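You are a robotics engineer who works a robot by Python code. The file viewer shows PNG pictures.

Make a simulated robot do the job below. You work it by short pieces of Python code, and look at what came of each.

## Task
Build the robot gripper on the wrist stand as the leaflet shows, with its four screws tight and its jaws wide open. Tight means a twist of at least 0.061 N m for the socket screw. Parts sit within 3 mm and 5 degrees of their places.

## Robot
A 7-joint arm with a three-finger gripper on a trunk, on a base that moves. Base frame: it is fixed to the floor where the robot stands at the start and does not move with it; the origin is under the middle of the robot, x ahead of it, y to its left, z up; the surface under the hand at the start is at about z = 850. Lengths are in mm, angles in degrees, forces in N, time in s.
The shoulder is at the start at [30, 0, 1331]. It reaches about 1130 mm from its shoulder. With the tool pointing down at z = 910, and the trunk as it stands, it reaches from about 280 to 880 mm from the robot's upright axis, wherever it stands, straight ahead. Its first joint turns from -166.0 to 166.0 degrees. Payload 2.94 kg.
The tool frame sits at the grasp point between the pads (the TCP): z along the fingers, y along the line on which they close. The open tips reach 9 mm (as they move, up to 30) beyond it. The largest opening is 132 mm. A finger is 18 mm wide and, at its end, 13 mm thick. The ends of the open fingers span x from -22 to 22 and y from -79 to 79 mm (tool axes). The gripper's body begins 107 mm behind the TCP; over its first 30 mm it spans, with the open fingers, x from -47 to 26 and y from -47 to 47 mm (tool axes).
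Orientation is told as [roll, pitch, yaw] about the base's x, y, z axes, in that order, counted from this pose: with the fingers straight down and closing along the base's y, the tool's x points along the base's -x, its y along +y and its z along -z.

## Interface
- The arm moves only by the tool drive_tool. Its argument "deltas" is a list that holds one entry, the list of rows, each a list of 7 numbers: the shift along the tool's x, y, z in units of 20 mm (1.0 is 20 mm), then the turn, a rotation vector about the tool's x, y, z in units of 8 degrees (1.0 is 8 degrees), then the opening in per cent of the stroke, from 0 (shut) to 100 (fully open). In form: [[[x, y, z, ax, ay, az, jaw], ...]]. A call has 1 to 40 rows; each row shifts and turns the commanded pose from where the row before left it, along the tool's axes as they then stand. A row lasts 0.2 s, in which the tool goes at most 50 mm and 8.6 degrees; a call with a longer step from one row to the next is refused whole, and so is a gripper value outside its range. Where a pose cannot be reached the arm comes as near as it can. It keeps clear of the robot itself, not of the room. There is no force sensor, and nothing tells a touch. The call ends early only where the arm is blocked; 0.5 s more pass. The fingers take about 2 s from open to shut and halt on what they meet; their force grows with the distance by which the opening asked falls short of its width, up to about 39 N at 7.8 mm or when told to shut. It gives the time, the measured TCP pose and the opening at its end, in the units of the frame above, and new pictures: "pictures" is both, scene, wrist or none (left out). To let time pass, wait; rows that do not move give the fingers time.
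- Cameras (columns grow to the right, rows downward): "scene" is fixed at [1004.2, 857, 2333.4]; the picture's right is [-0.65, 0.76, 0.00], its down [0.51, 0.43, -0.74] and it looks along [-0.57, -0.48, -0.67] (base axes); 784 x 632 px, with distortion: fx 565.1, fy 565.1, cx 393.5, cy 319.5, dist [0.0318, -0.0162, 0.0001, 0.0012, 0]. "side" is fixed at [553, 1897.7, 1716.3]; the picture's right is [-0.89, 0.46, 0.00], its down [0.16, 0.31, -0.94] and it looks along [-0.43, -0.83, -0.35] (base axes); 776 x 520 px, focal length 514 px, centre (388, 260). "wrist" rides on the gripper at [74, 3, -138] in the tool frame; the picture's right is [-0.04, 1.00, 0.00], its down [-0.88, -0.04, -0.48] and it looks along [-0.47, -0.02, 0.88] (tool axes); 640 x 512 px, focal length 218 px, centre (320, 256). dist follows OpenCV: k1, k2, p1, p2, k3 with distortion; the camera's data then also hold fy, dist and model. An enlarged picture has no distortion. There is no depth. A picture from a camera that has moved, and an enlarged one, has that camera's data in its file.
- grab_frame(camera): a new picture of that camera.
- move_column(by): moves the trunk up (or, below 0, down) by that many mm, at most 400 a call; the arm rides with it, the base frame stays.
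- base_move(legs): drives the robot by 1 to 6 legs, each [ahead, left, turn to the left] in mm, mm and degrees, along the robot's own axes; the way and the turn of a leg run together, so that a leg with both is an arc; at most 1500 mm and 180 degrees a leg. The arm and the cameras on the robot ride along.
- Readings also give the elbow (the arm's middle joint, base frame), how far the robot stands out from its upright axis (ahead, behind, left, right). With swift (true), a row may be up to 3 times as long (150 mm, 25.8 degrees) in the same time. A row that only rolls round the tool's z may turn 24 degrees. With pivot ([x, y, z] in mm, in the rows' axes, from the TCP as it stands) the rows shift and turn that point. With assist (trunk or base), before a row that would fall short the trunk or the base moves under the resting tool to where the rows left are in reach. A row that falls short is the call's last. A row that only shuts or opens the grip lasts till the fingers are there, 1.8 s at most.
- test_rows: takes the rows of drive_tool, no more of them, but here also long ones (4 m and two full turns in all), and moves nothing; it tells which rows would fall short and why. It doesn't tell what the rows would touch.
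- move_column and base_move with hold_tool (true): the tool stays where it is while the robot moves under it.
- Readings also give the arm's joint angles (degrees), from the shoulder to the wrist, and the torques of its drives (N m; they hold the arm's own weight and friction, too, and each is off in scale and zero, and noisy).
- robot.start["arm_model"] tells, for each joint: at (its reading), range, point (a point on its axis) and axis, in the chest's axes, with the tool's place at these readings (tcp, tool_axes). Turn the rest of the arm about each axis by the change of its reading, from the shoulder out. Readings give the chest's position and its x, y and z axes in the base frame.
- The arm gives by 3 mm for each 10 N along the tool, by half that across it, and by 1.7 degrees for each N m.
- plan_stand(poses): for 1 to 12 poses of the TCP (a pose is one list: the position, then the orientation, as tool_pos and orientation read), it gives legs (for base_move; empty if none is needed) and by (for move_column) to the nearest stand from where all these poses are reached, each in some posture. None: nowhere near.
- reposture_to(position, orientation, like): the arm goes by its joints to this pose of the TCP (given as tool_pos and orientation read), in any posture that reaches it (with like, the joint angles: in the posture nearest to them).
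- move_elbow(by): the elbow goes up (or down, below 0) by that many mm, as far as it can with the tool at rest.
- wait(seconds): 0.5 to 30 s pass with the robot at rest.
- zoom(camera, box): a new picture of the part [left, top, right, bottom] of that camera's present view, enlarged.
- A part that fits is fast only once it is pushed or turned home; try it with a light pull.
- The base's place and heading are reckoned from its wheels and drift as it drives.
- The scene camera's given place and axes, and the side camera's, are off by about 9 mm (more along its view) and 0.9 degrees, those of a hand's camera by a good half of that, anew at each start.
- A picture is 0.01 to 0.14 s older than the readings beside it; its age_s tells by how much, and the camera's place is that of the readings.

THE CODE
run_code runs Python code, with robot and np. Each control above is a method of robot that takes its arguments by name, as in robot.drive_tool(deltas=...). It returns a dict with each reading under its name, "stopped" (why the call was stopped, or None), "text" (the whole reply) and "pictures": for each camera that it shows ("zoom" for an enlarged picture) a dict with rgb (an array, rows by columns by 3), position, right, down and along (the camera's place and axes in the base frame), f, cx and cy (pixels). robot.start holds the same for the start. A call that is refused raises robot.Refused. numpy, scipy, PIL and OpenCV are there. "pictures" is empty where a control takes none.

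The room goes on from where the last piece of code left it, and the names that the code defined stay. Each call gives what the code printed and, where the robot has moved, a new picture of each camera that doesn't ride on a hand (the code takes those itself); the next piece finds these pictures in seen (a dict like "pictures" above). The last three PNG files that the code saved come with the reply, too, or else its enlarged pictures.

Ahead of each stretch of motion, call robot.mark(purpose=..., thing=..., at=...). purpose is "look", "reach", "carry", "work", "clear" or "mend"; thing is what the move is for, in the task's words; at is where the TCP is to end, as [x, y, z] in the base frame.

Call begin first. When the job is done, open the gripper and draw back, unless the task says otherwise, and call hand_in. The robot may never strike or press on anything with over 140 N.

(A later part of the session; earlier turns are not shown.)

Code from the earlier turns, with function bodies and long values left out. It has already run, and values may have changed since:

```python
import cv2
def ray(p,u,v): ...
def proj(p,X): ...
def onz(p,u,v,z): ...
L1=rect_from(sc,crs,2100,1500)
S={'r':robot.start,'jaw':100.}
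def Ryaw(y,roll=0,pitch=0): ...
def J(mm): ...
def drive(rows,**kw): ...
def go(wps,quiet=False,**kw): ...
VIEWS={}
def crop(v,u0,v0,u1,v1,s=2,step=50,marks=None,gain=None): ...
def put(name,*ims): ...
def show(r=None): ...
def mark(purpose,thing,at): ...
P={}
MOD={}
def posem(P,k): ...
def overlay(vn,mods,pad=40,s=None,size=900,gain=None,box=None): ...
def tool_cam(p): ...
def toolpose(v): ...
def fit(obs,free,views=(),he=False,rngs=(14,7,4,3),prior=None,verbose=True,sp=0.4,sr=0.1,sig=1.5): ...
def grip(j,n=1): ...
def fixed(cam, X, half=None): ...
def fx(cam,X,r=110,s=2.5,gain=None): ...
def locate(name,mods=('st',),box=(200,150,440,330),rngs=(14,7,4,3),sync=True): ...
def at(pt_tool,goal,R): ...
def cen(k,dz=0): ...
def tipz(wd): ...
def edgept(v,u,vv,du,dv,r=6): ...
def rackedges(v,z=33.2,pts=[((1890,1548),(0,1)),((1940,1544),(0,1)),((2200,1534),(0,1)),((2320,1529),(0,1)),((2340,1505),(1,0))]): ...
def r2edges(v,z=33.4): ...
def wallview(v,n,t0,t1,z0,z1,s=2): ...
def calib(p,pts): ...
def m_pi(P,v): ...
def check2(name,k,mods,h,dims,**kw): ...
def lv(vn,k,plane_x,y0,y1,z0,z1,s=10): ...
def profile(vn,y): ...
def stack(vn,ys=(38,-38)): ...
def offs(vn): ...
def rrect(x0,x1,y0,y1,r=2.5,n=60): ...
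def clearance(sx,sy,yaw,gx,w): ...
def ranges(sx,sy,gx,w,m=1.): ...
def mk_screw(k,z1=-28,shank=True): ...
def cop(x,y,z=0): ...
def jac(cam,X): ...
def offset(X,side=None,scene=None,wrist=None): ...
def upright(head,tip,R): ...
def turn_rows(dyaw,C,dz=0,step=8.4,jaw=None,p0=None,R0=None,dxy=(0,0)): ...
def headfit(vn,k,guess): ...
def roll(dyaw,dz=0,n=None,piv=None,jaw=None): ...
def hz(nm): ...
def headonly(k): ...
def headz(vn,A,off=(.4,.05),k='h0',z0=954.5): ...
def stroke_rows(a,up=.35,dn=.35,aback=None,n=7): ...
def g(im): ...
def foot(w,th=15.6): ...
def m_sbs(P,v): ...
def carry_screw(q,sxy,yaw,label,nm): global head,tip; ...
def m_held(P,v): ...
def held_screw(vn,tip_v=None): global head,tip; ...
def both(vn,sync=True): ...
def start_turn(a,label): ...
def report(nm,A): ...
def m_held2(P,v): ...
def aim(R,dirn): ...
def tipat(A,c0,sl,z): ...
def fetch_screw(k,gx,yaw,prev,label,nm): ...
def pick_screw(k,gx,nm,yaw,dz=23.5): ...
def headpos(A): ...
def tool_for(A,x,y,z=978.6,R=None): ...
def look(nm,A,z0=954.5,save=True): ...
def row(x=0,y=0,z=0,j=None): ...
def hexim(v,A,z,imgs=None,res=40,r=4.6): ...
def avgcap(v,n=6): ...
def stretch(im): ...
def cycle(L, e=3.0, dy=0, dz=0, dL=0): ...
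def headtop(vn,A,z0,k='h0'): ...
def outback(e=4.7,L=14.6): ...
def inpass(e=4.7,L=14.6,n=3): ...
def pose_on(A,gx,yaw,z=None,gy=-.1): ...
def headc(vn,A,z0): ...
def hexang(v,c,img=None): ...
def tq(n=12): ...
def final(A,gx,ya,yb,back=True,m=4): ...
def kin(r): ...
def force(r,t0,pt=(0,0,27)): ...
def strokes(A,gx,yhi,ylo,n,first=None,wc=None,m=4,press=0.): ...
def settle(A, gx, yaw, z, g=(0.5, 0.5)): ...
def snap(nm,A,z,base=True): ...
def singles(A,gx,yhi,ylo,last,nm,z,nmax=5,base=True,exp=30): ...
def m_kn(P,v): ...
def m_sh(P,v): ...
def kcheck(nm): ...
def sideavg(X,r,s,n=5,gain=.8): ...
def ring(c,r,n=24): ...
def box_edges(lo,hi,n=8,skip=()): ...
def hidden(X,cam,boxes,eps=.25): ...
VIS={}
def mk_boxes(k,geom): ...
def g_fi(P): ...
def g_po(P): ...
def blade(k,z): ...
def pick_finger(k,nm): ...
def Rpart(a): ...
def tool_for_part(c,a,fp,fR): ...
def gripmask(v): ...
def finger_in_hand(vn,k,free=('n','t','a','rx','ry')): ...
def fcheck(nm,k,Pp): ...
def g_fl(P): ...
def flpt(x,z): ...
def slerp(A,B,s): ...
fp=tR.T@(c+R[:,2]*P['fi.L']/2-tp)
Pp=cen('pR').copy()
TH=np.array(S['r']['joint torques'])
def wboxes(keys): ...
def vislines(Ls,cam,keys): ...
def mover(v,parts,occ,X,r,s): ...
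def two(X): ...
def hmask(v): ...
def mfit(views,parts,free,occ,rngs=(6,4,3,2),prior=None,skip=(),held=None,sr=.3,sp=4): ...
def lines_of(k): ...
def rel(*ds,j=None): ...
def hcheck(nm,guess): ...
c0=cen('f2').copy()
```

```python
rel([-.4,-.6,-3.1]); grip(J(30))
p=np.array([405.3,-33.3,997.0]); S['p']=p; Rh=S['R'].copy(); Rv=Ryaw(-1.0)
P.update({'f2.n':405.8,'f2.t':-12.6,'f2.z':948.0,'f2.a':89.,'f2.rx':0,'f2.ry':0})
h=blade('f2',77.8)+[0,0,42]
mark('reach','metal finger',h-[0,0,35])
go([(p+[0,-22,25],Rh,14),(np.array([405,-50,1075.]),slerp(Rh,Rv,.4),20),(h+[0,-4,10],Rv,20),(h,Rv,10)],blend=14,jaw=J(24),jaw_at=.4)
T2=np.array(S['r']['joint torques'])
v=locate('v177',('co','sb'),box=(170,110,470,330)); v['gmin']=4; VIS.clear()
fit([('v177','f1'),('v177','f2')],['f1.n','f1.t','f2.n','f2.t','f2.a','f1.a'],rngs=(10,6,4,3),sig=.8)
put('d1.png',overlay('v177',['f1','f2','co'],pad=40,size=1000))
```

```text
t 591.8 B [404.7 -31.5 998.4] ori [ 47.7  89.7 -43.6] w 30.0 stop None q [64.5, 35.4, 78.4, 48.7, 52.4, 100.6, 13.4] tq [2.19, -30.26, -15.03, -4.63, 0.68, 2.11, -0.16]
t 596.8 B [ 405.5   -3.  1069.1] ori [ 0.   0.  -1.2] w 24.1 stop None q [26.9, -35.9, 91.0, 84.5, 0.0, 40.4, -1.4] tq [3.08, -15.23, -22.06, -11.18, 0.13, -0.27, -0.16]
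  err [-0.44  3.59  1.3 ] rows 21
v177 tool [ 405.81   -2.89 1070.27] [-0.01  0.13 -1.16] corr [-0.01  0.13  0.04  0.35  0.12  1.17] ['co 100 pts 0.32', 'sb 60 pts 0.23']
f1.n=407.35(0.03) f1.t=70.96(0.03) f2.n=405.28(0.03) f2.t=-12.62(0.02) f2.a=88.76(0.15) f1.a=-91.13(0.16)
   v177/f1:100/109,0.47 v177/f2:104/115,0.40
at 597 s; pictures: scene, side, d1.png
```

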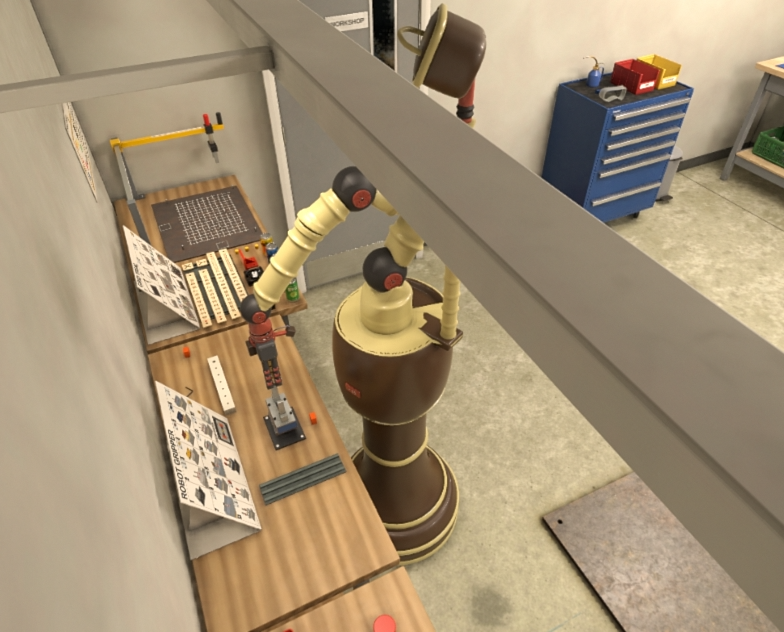

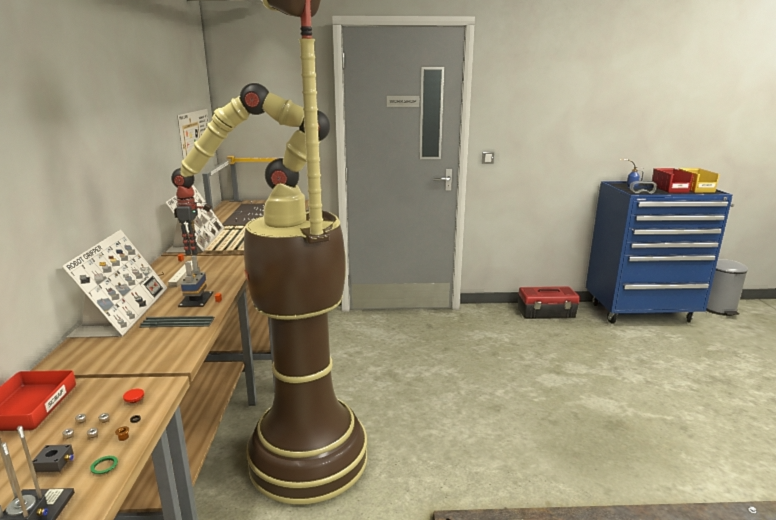

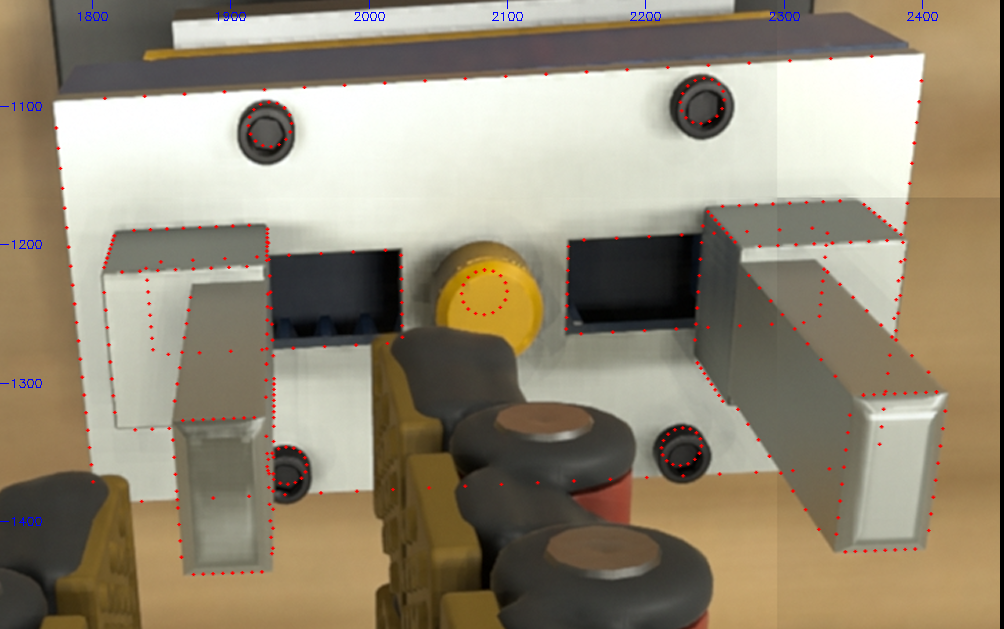

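```python
Rf=Ryaw(-1.1); tg=at([0,-.1,5.5],blade('f2',77.8),Rf)
go([(tg+[0,0,12],Rf,16),(tg,Rf,8)],v=16,jaw=J(19))
v=locate('v178',('co','sb'),box=(170,110,470,330)); tp,tR=toolpose(v); q=tR.T@(blade('f2',77.8)-tp); print('blade top in tool',q)
T2=np.array(S['r']['joint torques'])
if abs(q[1]+.1)>.6 or abs(q[0])>1.: drive([row(q[0],q[1]+.1)])
grip(0)
v=locate('v179',('co','sb'),box=(170,110,470,330)); tp,tR=toolpose(v); R,c=posem(P,'f2'); fp,fR=tR.T@(c-tp),tR.T@R
fp,fR=finger_in_hand('v179','f2'); T1=T2
mark('work','metal finger',tg)
drive([row(0,0,7.5)]); a,b=fcheck('v180','f2',Pp)
```

```text
t 598.3 B [ 403.7   -7.4 1030.7] ori [-0.1  0.2 -1.2] w 18.7 stop None q [27.5, -31.7, 93.7, 81.9, 0.0, 36.1, -2.0] tq [1.98, -16.84, -22.12, -10.26, -0.02, -0.28, -0.1]
  err [-1.69 -0.9  -0.6 ] rows 6
v178 tool [ 405.75   -7.87 1031.86] [-0.06  0.28 -1.17] corr [ 0.04  0.08  0.03  2.03 -0.45  1.16] ['co 75 pts 0.35', 'sb 60 pts 0.29']
blade top in tool [0.34 1.25 6.06]
t 600.0 B [ 405.7   -6.7 1029.9] ori [-0.3 -0.2 -1.2] w 10.2 stop None q [27.2, -32.1, 93.8, 82.3, -0.2, 35.6, -1.5] tq [2.85, -16.26, -21.05, -9.71, 0.1, -0.24, -0.16]
v179 tool [ 405.8    -6.01 1031.5 ] [-0.19 -0.19 -1.19] corr [0.11 0.   0.01 0.08 0.73 1.6 ] ['co 81 pts 0.34', 'sb 62 pts 0.28']
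f2.n=405.37(0.04) f2.t=-12.59(0.04) f2.a=88.63(0.14) f2.rx=0.14(0.04) f2.ry=0.29(0.04)
   v179/f2:85/115,0.43
in hand [ 0.58 -6.3  83.52] [ 0.34  0.09 89.82]
F [  2.5  -0.2 -17. ]
v180 tool [ 405.83   -6.18 1031.39] [-0.14 -0.17 -1.21] corr [ 0.16  0.03 -0.01  0.07  0.65  1.59] ['co 80 pts 0.33', 'sb 58 pts 0.29']
f2.n=405.37(0.04) f2.t=-12.63(0.04) f2.a=88.51(0.14) f2.rx=0.16(0.04) f2.ry=0.22(0.04)
   v180/f2:82/115,0.40
in hand [ 0.56 -6.26 83.52] [ 0.32  0.08 89.72]
base vs post [  0.2   -0.34 -16.98] z 947.89 [88.51, 0.16, 0.22]
at 601 s; pictures: scene, side, 0f.png
```

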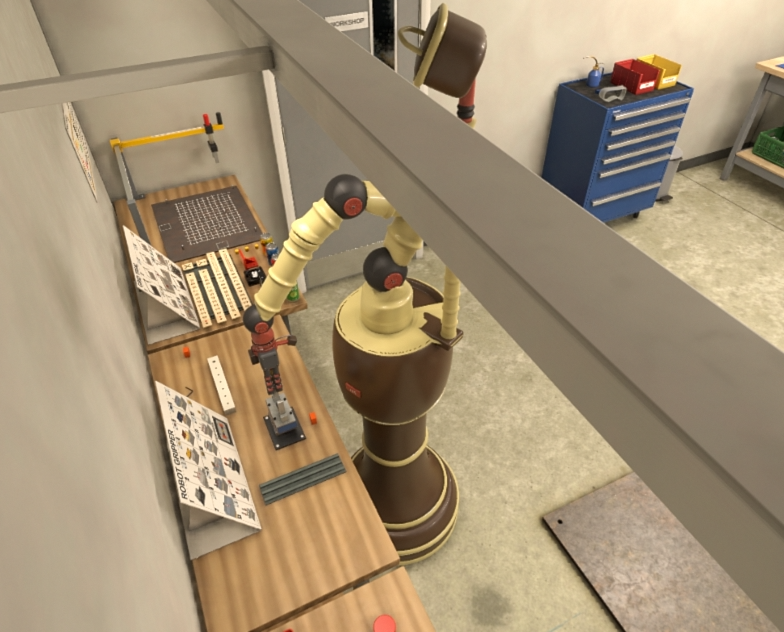

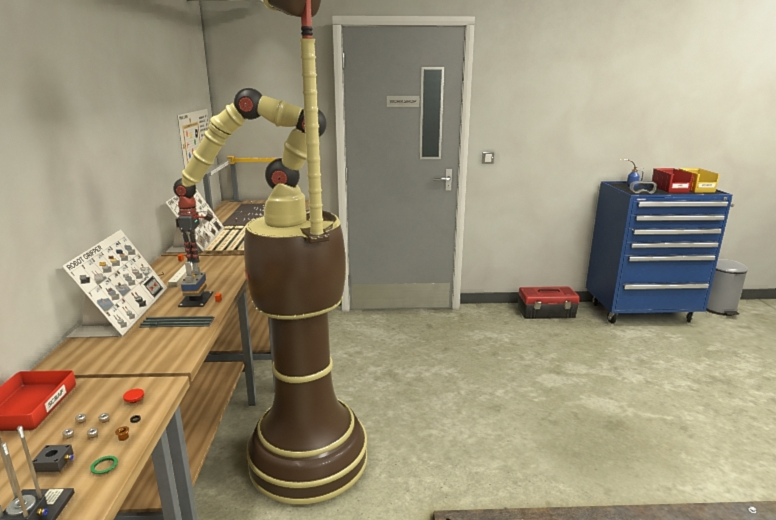

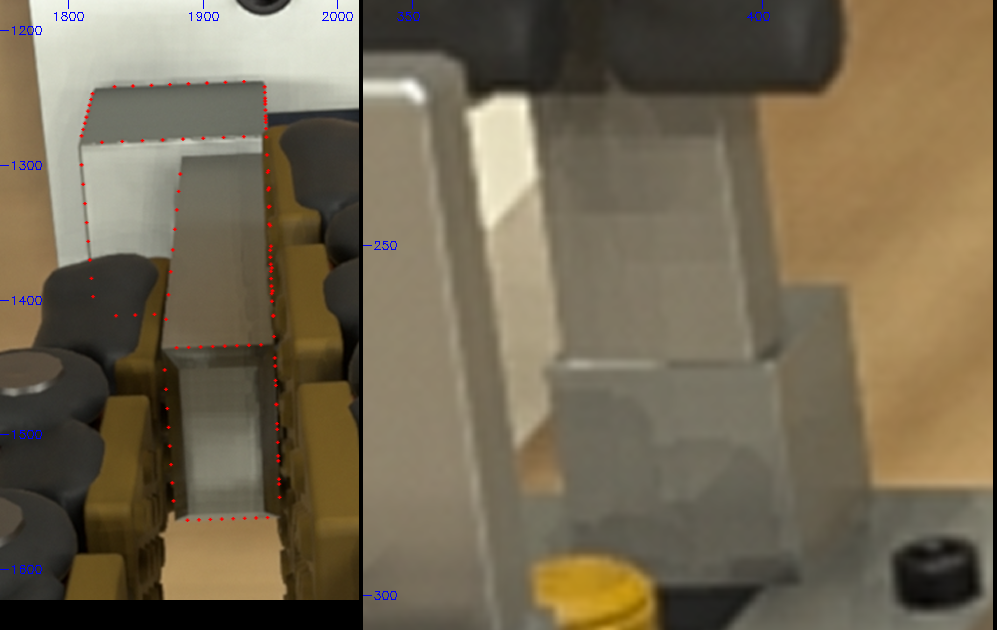

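```python
drive([row(0,0,5.5)]); a,b=fcheck('v181','f2',Pp); show()
drive([row(0,0,-8),row(0,0,-5),row(0,0,-3.6)]); a,b=fcheck('v182','f2',Pp); show()
```

```text
F [  5.5  -0.1 -29.9]
v181 tool [ 406.05   -6.16 1031.38] [-0.24 -0.06 -1.2 ] corr [0.16 0.04 0.   0.07 0.67 1.58] ['co 78 pts 0.26', 'sb 62 pts 0.29']
f2.n=405.41(0.04) f2.t=-12.61(0.05) f2.a=88.57(0.16) f2.rx=0.29(0.04) f2.ry=0.19(0.04)
   v181/f2:82/115,0.39
in hand [ 0.59 -6.11 83.51] [ 0.35 -0.05 89.76]
base vs post [  0.24  -0.31 -16.99] z 947.89 [88.57, 0.29, 0.19]
t 600.9 B [ 406.    -6.2 1031.4] ori [-0.2 -0.1 -1.2] w 10.2 stop None q [27.1, -31.0, 93.7, 81.4, -0.4, 35.8, -1.3] tq [1.82, -6.7, -10.72, -5.87, 0.14, -2.15, -0.1]
F [-2.3  0.6  7.8]
v182 tool [ 406.04   -5.8  1031.53] [-0.3  -0.07 -1.2 ] corr [0.11 0.32 0.1  0.35 0.63 1.23] ['co 79 pts 0.27', 'sb 61 pts 0.26']
f2.n=405.34(0.04) f2.t=-12.31(0.05) f2.a=88.44(0.17) f2.rx=0.36(0.04) f2.ry=0.24(0.05)
   v182/f2:79/115,0.44
in hand [ 0.67 -6.09 83.51] [ 0.44 -0.06 89.64]
base vs post [  0.16  -0.01 -16.82] z 948.05 [88.44, 0.36, 0.24]
t 601.7 B [ 406.    -5.8 1031.5] ori [-0.3 -0.1 -1.2] w 10.2 stop None q [27.1, -32.2, 93.4, 82.9, -0.5, 35.3, -1.1] tq [2.95, -18.33, -24.43, -11.46, 0.13, 0.59, -0.2]
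at 602 s; pictures: scene, side, 1f.png, 2f.png
```

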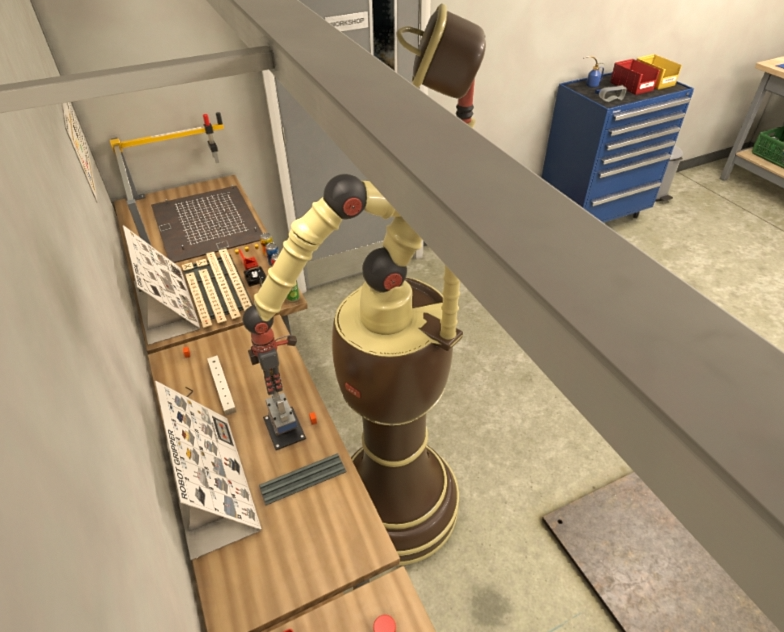

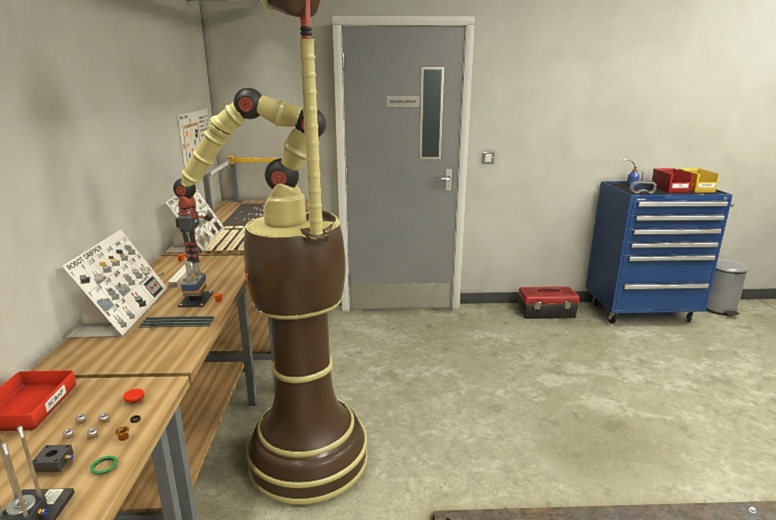

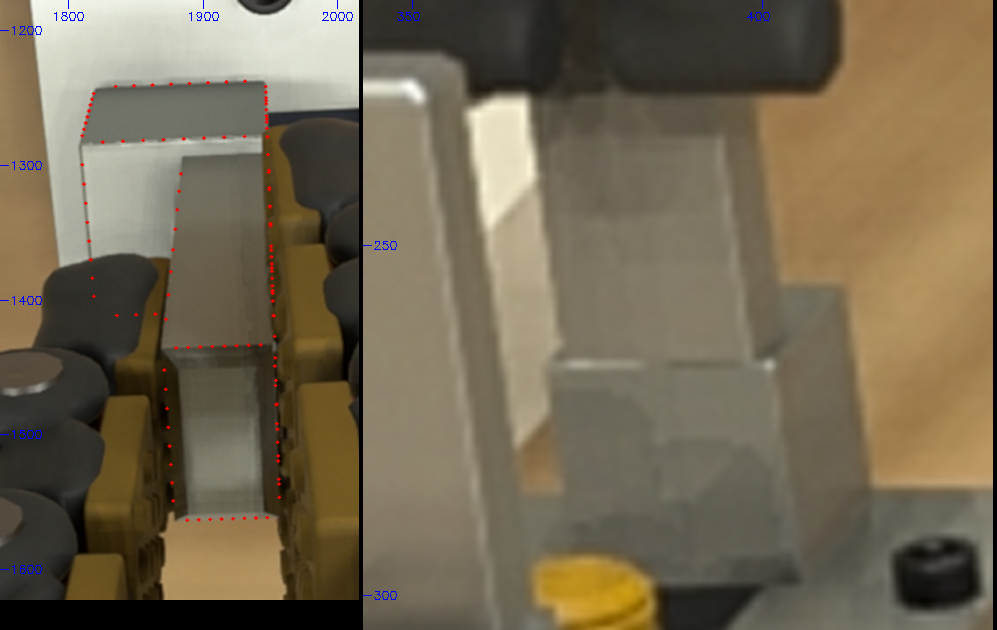

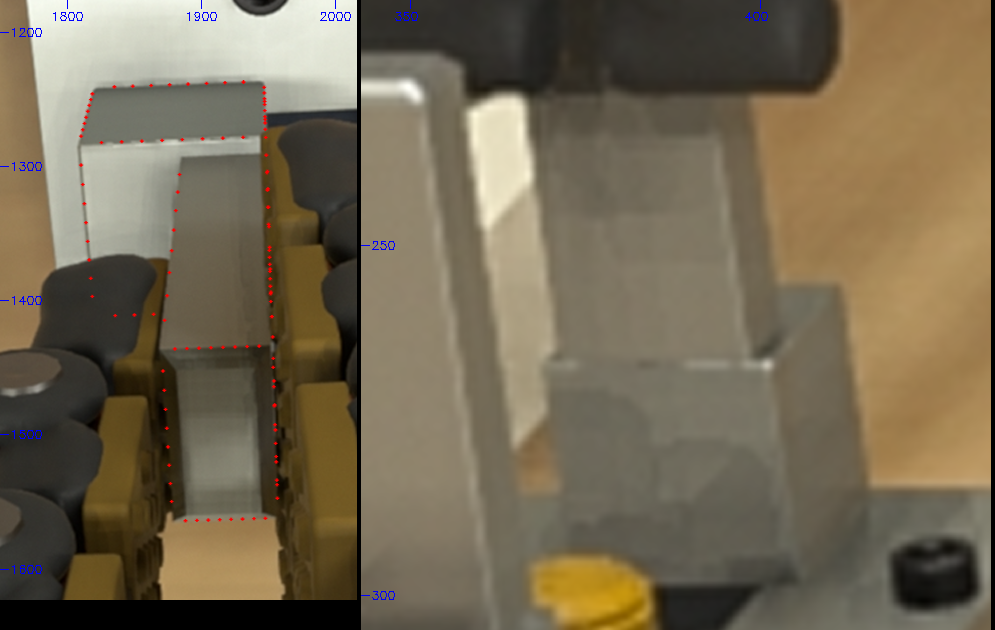

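```python
mark('clear','metal finger',[406,-6.5,1072])
drive([row(0,-.7,4.2),row(0,0,0,J(20))])
p=np.array([405.9,-6.6,1031.3]); S['p']=p; Rv=Ryaw(-1.0)
kn=np.array([406.6,28.95,960.8])
mark('reach','gold knob',kn+[0,0,30])
go([(p+[0,0,42],Rv,18),(np.array([kn[0],kn[1]+.3,1076.]),Rv,14),(np.array([kn[0],kn[1]+.3,1035.]),Rv,14)],blend=10,jaw=0,jaw_at=.33)
v=locate('v183',('co','sb'),box=(170,110,470,400)); v['gmin']=4; VIS.clear()
fit([('v183','f1'),('v183','f2')],['f1.n','f1.t','f2.n','f2.t'],rngs=(10,6,4,3),sig=.8)
put('d2.png',overlay('v183',['f1','f2'],pad=200,size=900),fx('scene',kn+[0,0,60],120,3.5))
```

```text
t 604.9 B [ 404.5   27.6 1033.3] ori [ 0.   0.  -0.7] w 0.0 stop None q [22.0, -30.8, 91.7, 83.7, 0.1, 35.2, 2.9] tq [2.8, -17.02, -21.92, -9.96, 0.14, -0.31, -0.17]
  err [-2.12 -1.66 -1.7 ] rows 10
v183 tool [ 405.46   29.1  1034.97] [-0.02  0.02 -0.66] corr [-0.02  0.02  0.04  0.98  1.51  1.67] ['co 88 pts 0.37', 'sb 60 pts 0.32']
f1.n=407.23(0.03) f1.t=71.02(0.03) f2.n=405.26(0.04) f2.t=-12.95(0.03)
   v183/f1:66/112,0.41 v183/f2:66/112,0.74
at 605 s; pictures: scene, side, d2.png
```

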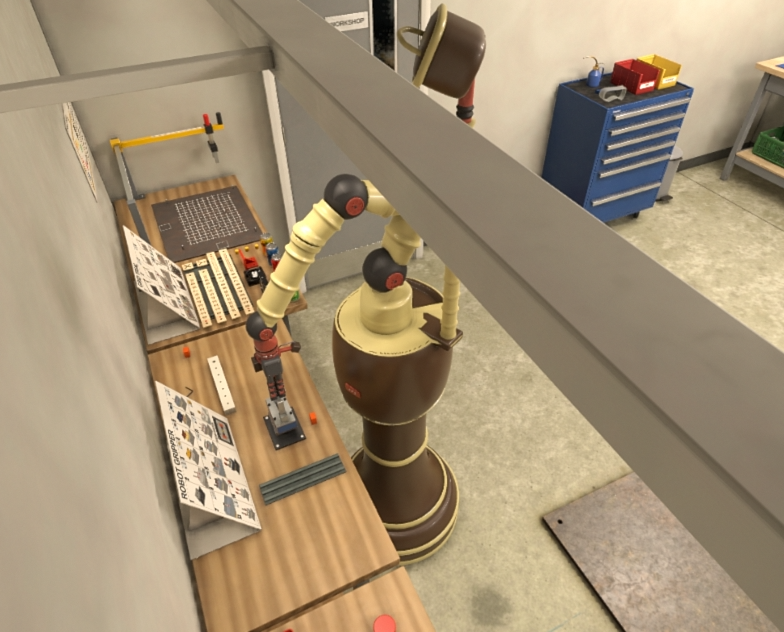

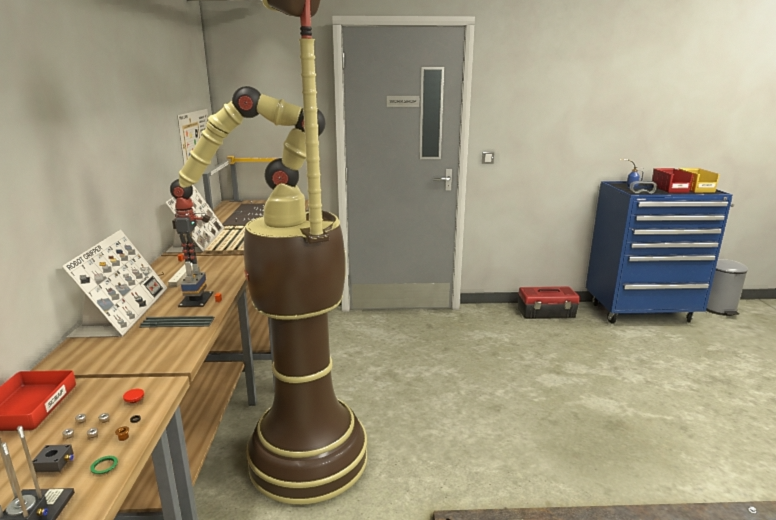

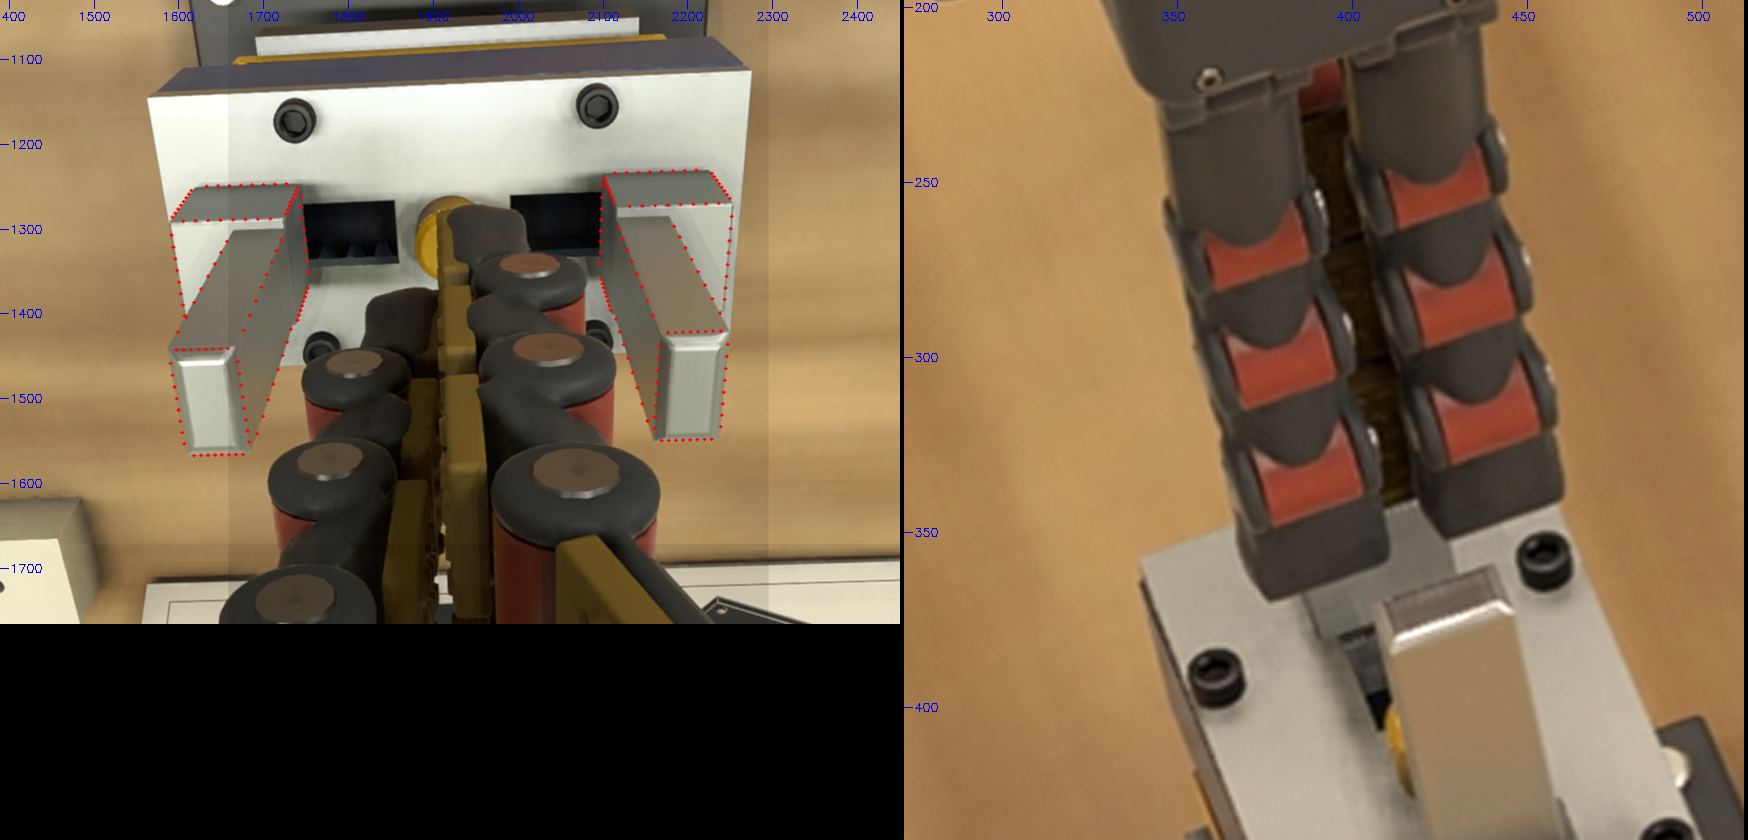

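```python
tc=tool_cam(v)
def onx(u,w,x):
    o,d=ray(tc,u,w); return o+d*(x-o[0])/d[0]
kk=[onx(2167,1610,22),onx(2114,1462,22),onx(2079,1360,22),onx(1650,1750,9),onx(1706,1595,9)]; print(np.array(kk).round(1), tipz(0))
if max(abs(k[1]) for k in kk)<27.5:
    T2=np.array(S['r']['joint torques'])
    mark('work','gold knob',kn+[0,0,29])
    zc=kn[2]+float(tipz(0))
    go([(np.array([kn[0],kn[1]+.2,zc+6]),Rv,15),(np.array([kn[0],kn[1]+.2,zc-8]),Rv,6)],blend=3)
    print('F',force(S['r'],T2,(0,0,29))[0].round(1))
    v=locate('v184',('co','sb'),box=(150,110,490,400),sync=False)
    put('d3.png',overlay('v184',['f1','f2'],pad=100,size=900),fx('side',kn,50,7))
```

```text
[[ 22.   20.3 -55. ]
 [ 22.   19.5 -29.6]
 [ 22.   18.8  -3.9]
 [  9.  -20.4 -52.8]
 [  9.  -19.6 -28.7]] 29.061579857457055
t 606.5 B [406.5  29.2 987.7] ori [-0.2 -0.1 -1.2] w 0.0 stop None q [22.0, -24.4, 94.8, 79.0, 0.0, 30.4, 3.5] tq [2.02, -11.33, -14.72, -6.45, -0.01, -1.11, -0.12]
  err [-0.09  0.02  5.84] rows 7
F [  2.6  -0.3 -18.8]
v184 tool [407.21  28.81 988.81] [-0.06 -0.21 -1.18] corr [ 0.14 -0.11  0.02  0.7  -0.36  1.11] ['co 56 pts 0.34', 'sb 61 pts 0.29']
at 607 s; pictures: scene, side, d3.png
```

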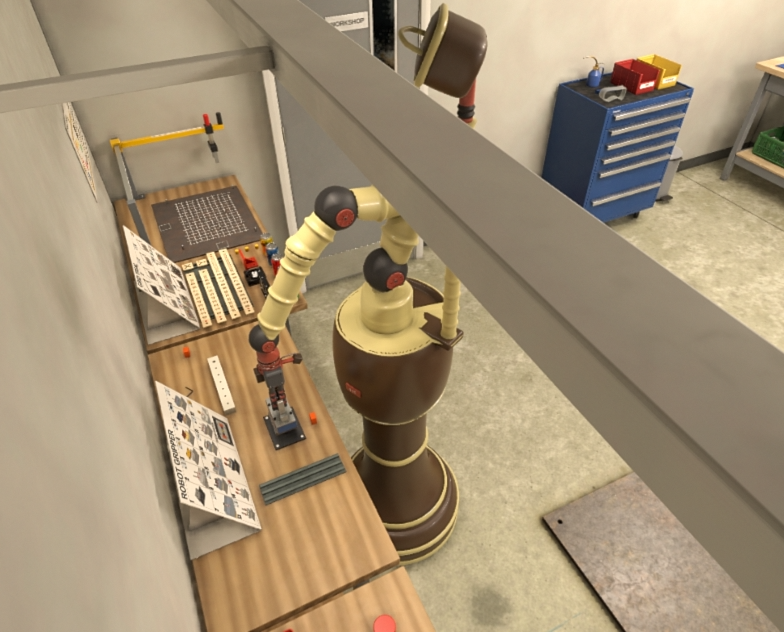

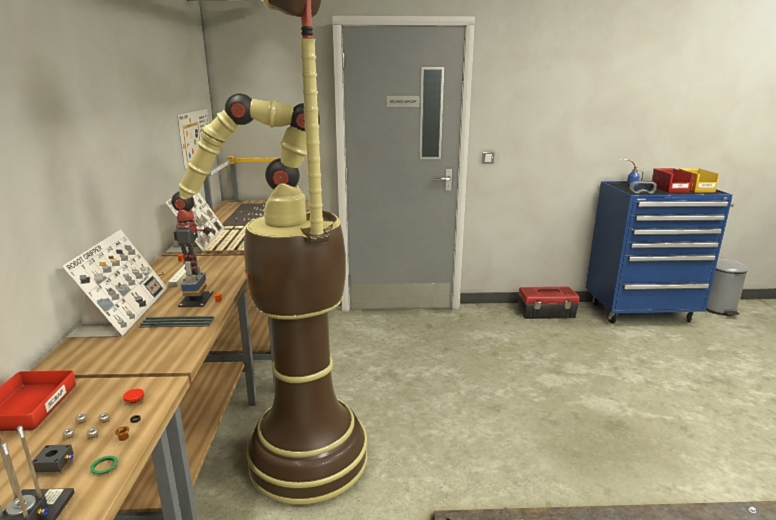

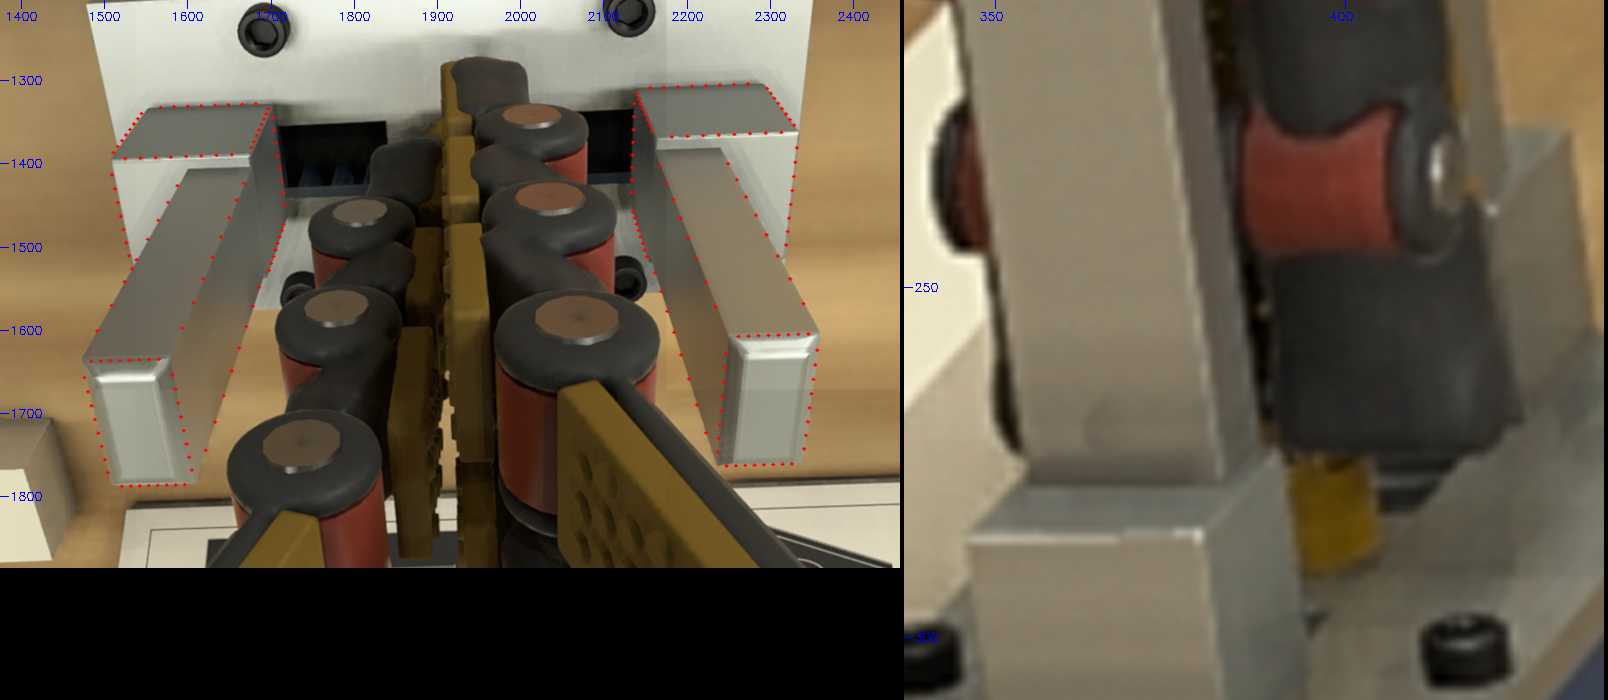

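```python
drive([row(0,0,4.)]); print('F',force(S['r'],T2,(0,0,29))[0].round(1))
v=locate('v185',('co','sb'),box=(170,60,470,330),sync=False)
X1=np.array([315,45,865.]); X2=np.array([615,-445,865.])
u,w=proj(v,X1)
put('e1.png',crop(v,u-200,w-200,u+200,w+200,2),fx('side',X1,50,7),fx('scene',X1,50,7))
put('e2.png',fx('side',X2,60,7),fx('scene',X2,70,6))
put('e3.png',L1[1040:1470,390:1390].copy(),cv2.resize(L1[1040:1125,600:720],None,fx=5,fy=5,interpolation=cv2.INTER_CUBIC))
```

```text
F [  4.5  -1.2 -28.2]
v185 tool [407.81  28.85 988.69] [-0.03 -0.02 -1.14] corr [ 0.07 -0.02  0.06  1.08 -0.32  1.09] ['co 59 pts 0.32', 'sb 61 pts 0.29']
at 607 s; pictures: scene, side, e2.png, e3.png
```

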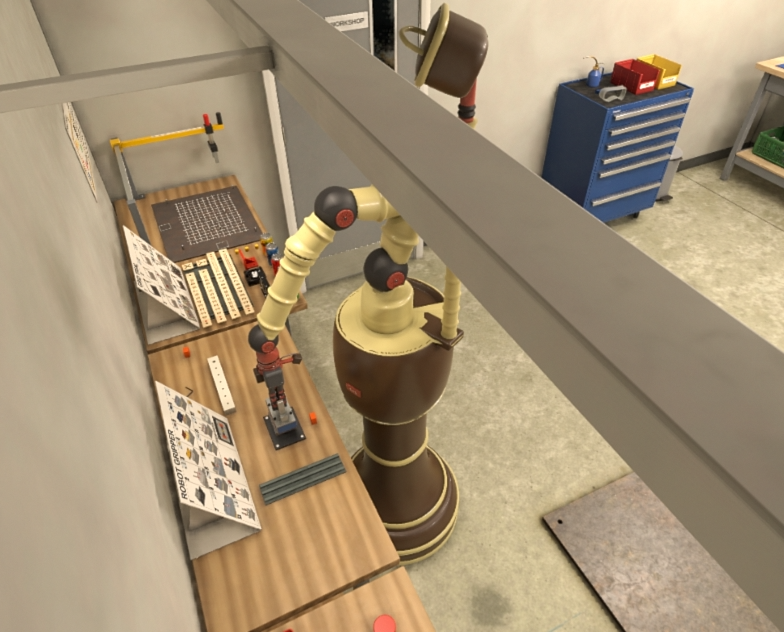

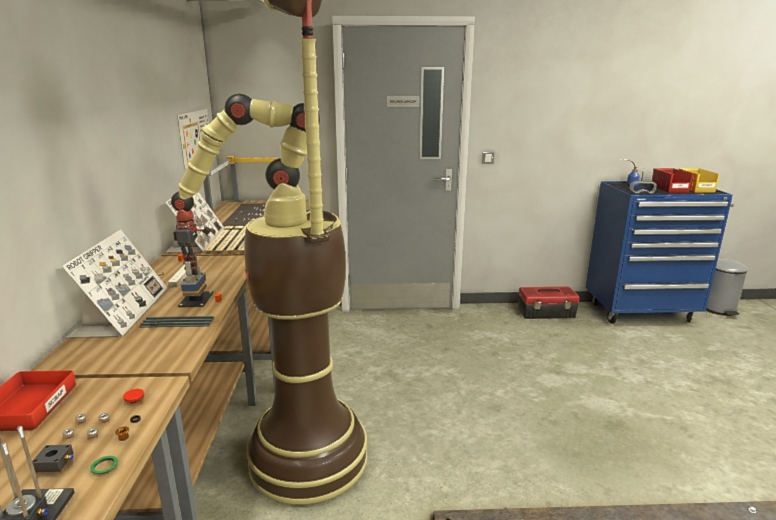

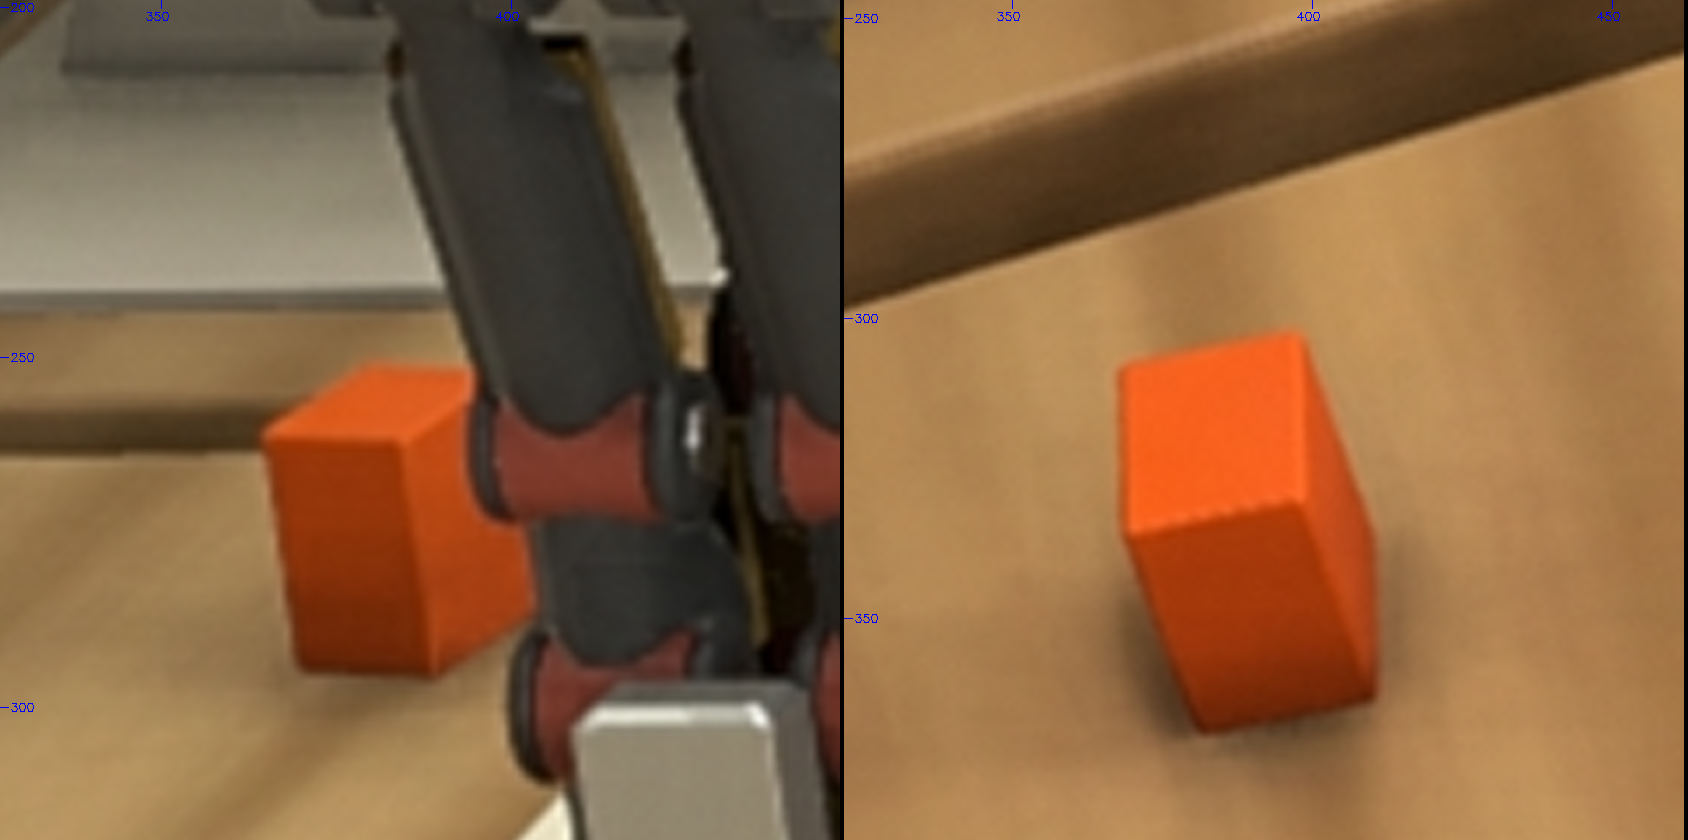

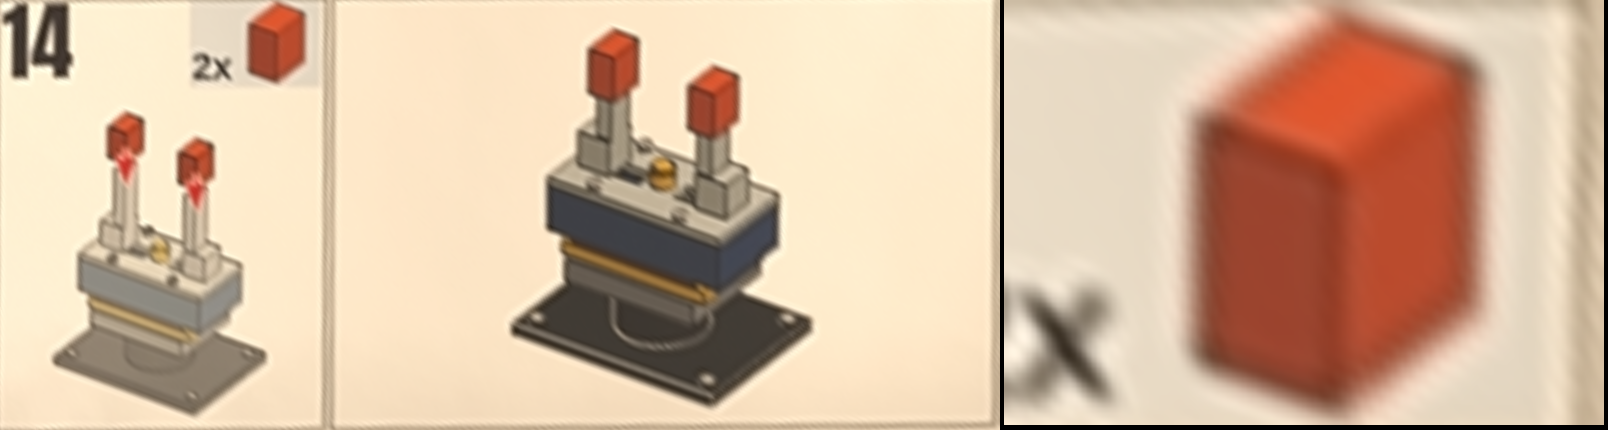

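View /workdir/runs/start0/e1.png

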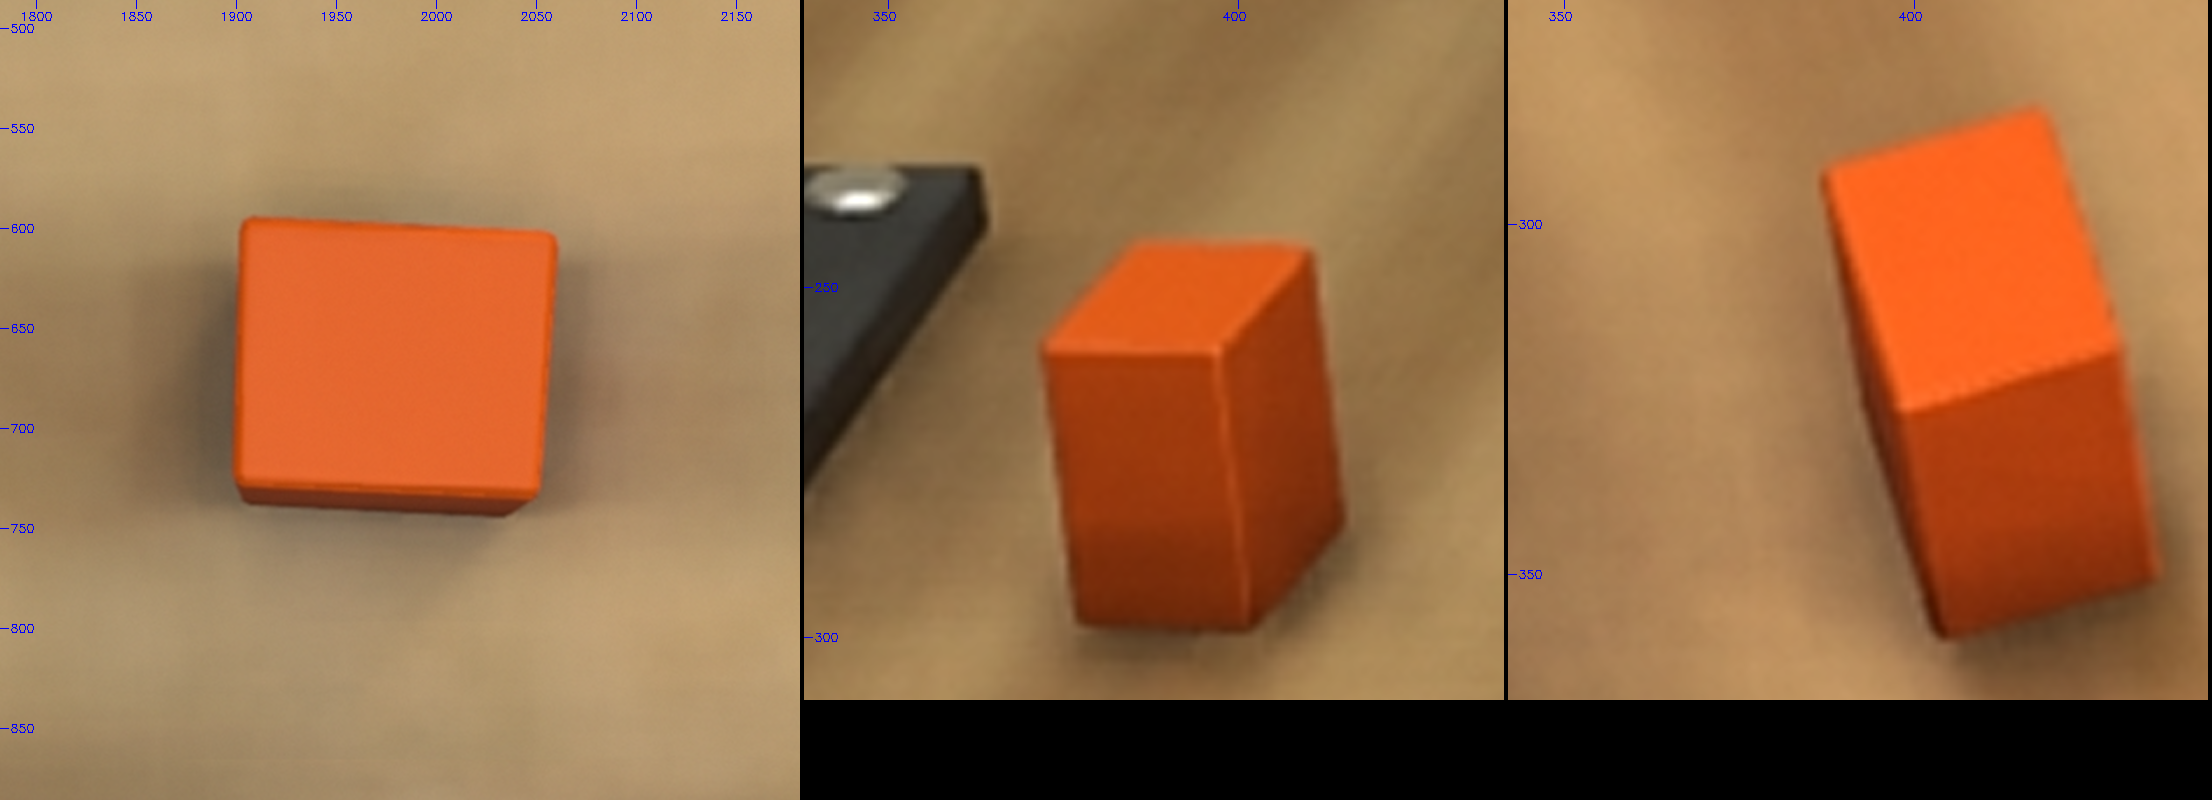

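```python
def g_q(P):
    A,B,H=P['q.A'],P['q.B'],P['q.H']; b=([-A/2,-B/2,0],[A/2,B/2,H]); return [b],box_edges(*b)
MOD['q1']=mk_boxes('q1',g_q); MOD['q2']=mk_boxes('q2',g_q)
P.update({'q.A':25.,'q.B':18.,'q.H':29.})
v=VIEWS['v185']
cs=np.array([onz(v,*p_,877.) for p_ in [(1903,594),(2061,603),(2051,734),(1899,726)]]); c=cs.mean(0); d=cs[1]+cs[2]-cs[0]-cs[3]
P.update({'q1.n':c[0],'q1.t':c[1],'q1.z':848.,'q1.a':np.degrees(np.arctan2(d[1],d[0])),'q1.rx':0,'q1.ry':0}); print(c,P['q1.a'])
VIS.clear(); v['gmin']=4
fit([('v185','q1')],['q1.n','q1.t','q1.a','q.A','q.B','q.H'],rngs=(10,6,4,3),sig=.8,prior={'q.H':(29,1)})
zs=fixed('scene',X1); print(np.array([onz(zs,*p_,877.) for p_ in [(386.5,292.5),(418.5,282.5),(430,317.5),(398,327)]]), onz(zs,404,359.5,848),onz(zs,435,351,848))
z2=fixed('scene',X2); c2=np.array([onz(z2,*p_,877.) for p_ in [(367.5,308),(398.5,301.5),(398,330),(369,336.5)]]); print(c2,c2.mean(0))
z3=fixed('side',X2); print(onz(z3,384,262,877.),onz(z3,389,296,848.),onz(z3,364.5,261,877.),onz(z3,379,251,877.))
top=cv2.resize(L1[1150:1400,1500:1950],None,fx=4,fy=4,interpolation=cv2.INTER_CUBIC); put('e4.png',top)
g=L1[1255:1295,1500:1950].astype(float).mean(0); gr=np.linalg.norm(np.gradient(g,axis=0),axis=1); lum=g.mean(1)
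from scipy.signal import find_peaks
print([(int(i+1500),round(gr[i],1)) for i in find_peaks(gr,height=2.5)[0]]); print([int(i+1500) for i in find_peaks(-lum,prominence=3)[0]])
```

```text
[312.98  44.06 877.  ] 83.45996274280346
q1.n=313.06(0.06) q1.t=44.02(0.04) q1.a=83.88(0.19) q.A=24.92(0.10) q.B=17.88(0.09) q.H=28.75(0.78)
   v185/q1:42/59,0.23
[[313.88  36.61 877.  ]
 [295.99  37.6  877.  ]
 [298.4   62.67 877.  ]
 [315.99  61.31 877.  ]] [315.44  60.92 848.  ] [298.38  62.76 848.  ]
[[ 626.34 -446.27  877.  ]
 [ 608.49 -443.88  877.  ]
 [ 613.28 -419.52  877.  ]
 [ 629.89 -421.43  877.  ]] [ 619.5  -432.77  877.  ]
[ 603.77 -406.48  877.  ] [ 603.83 -406.49  848.  ] [ 620.12 -409.62  877.  ] [ 616.38 -433.19  877.  ]
[(1508, np.float64(2.9)), (1516, np.float64(29.6)), (1524, np.float64(3.3)), (1541, np.float64(15.0)), (1547, np.float64(15.8)), (1562, np.float64(2.6)), (1570, np.float64(21.2)), (1576, np.float64(8.8)), (1632, np.float64(16.1)), (1675, np.float64(3.8)), (1682, np.float64(27.0)), (1697, np.float64(14.3)), (1706, np.float64(9.5)), (1738, np.float64(8.9)), (1747, np.float64(13.3)), (1762, np.float64(26.9)), (1770, np.float64(3.9)), (1812, np.float64(15.8)), (1867, np.float64(7.8)), (1874, np.float64(19.5)), (1896, np.float64(14.6)), (1903, np.float64(14.0)), (1918, np.float64(3.4)), (1926, np.float64(28.7)), (1934, np.float64(3.2))]
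[1510, 1529, 1544, 1558, 1574, 1638, 1676, 1702, 1742, 1768, 1806, 1869, 1885, 1900, 1913, 1932]
at 607 s; pictures: e4.png
```

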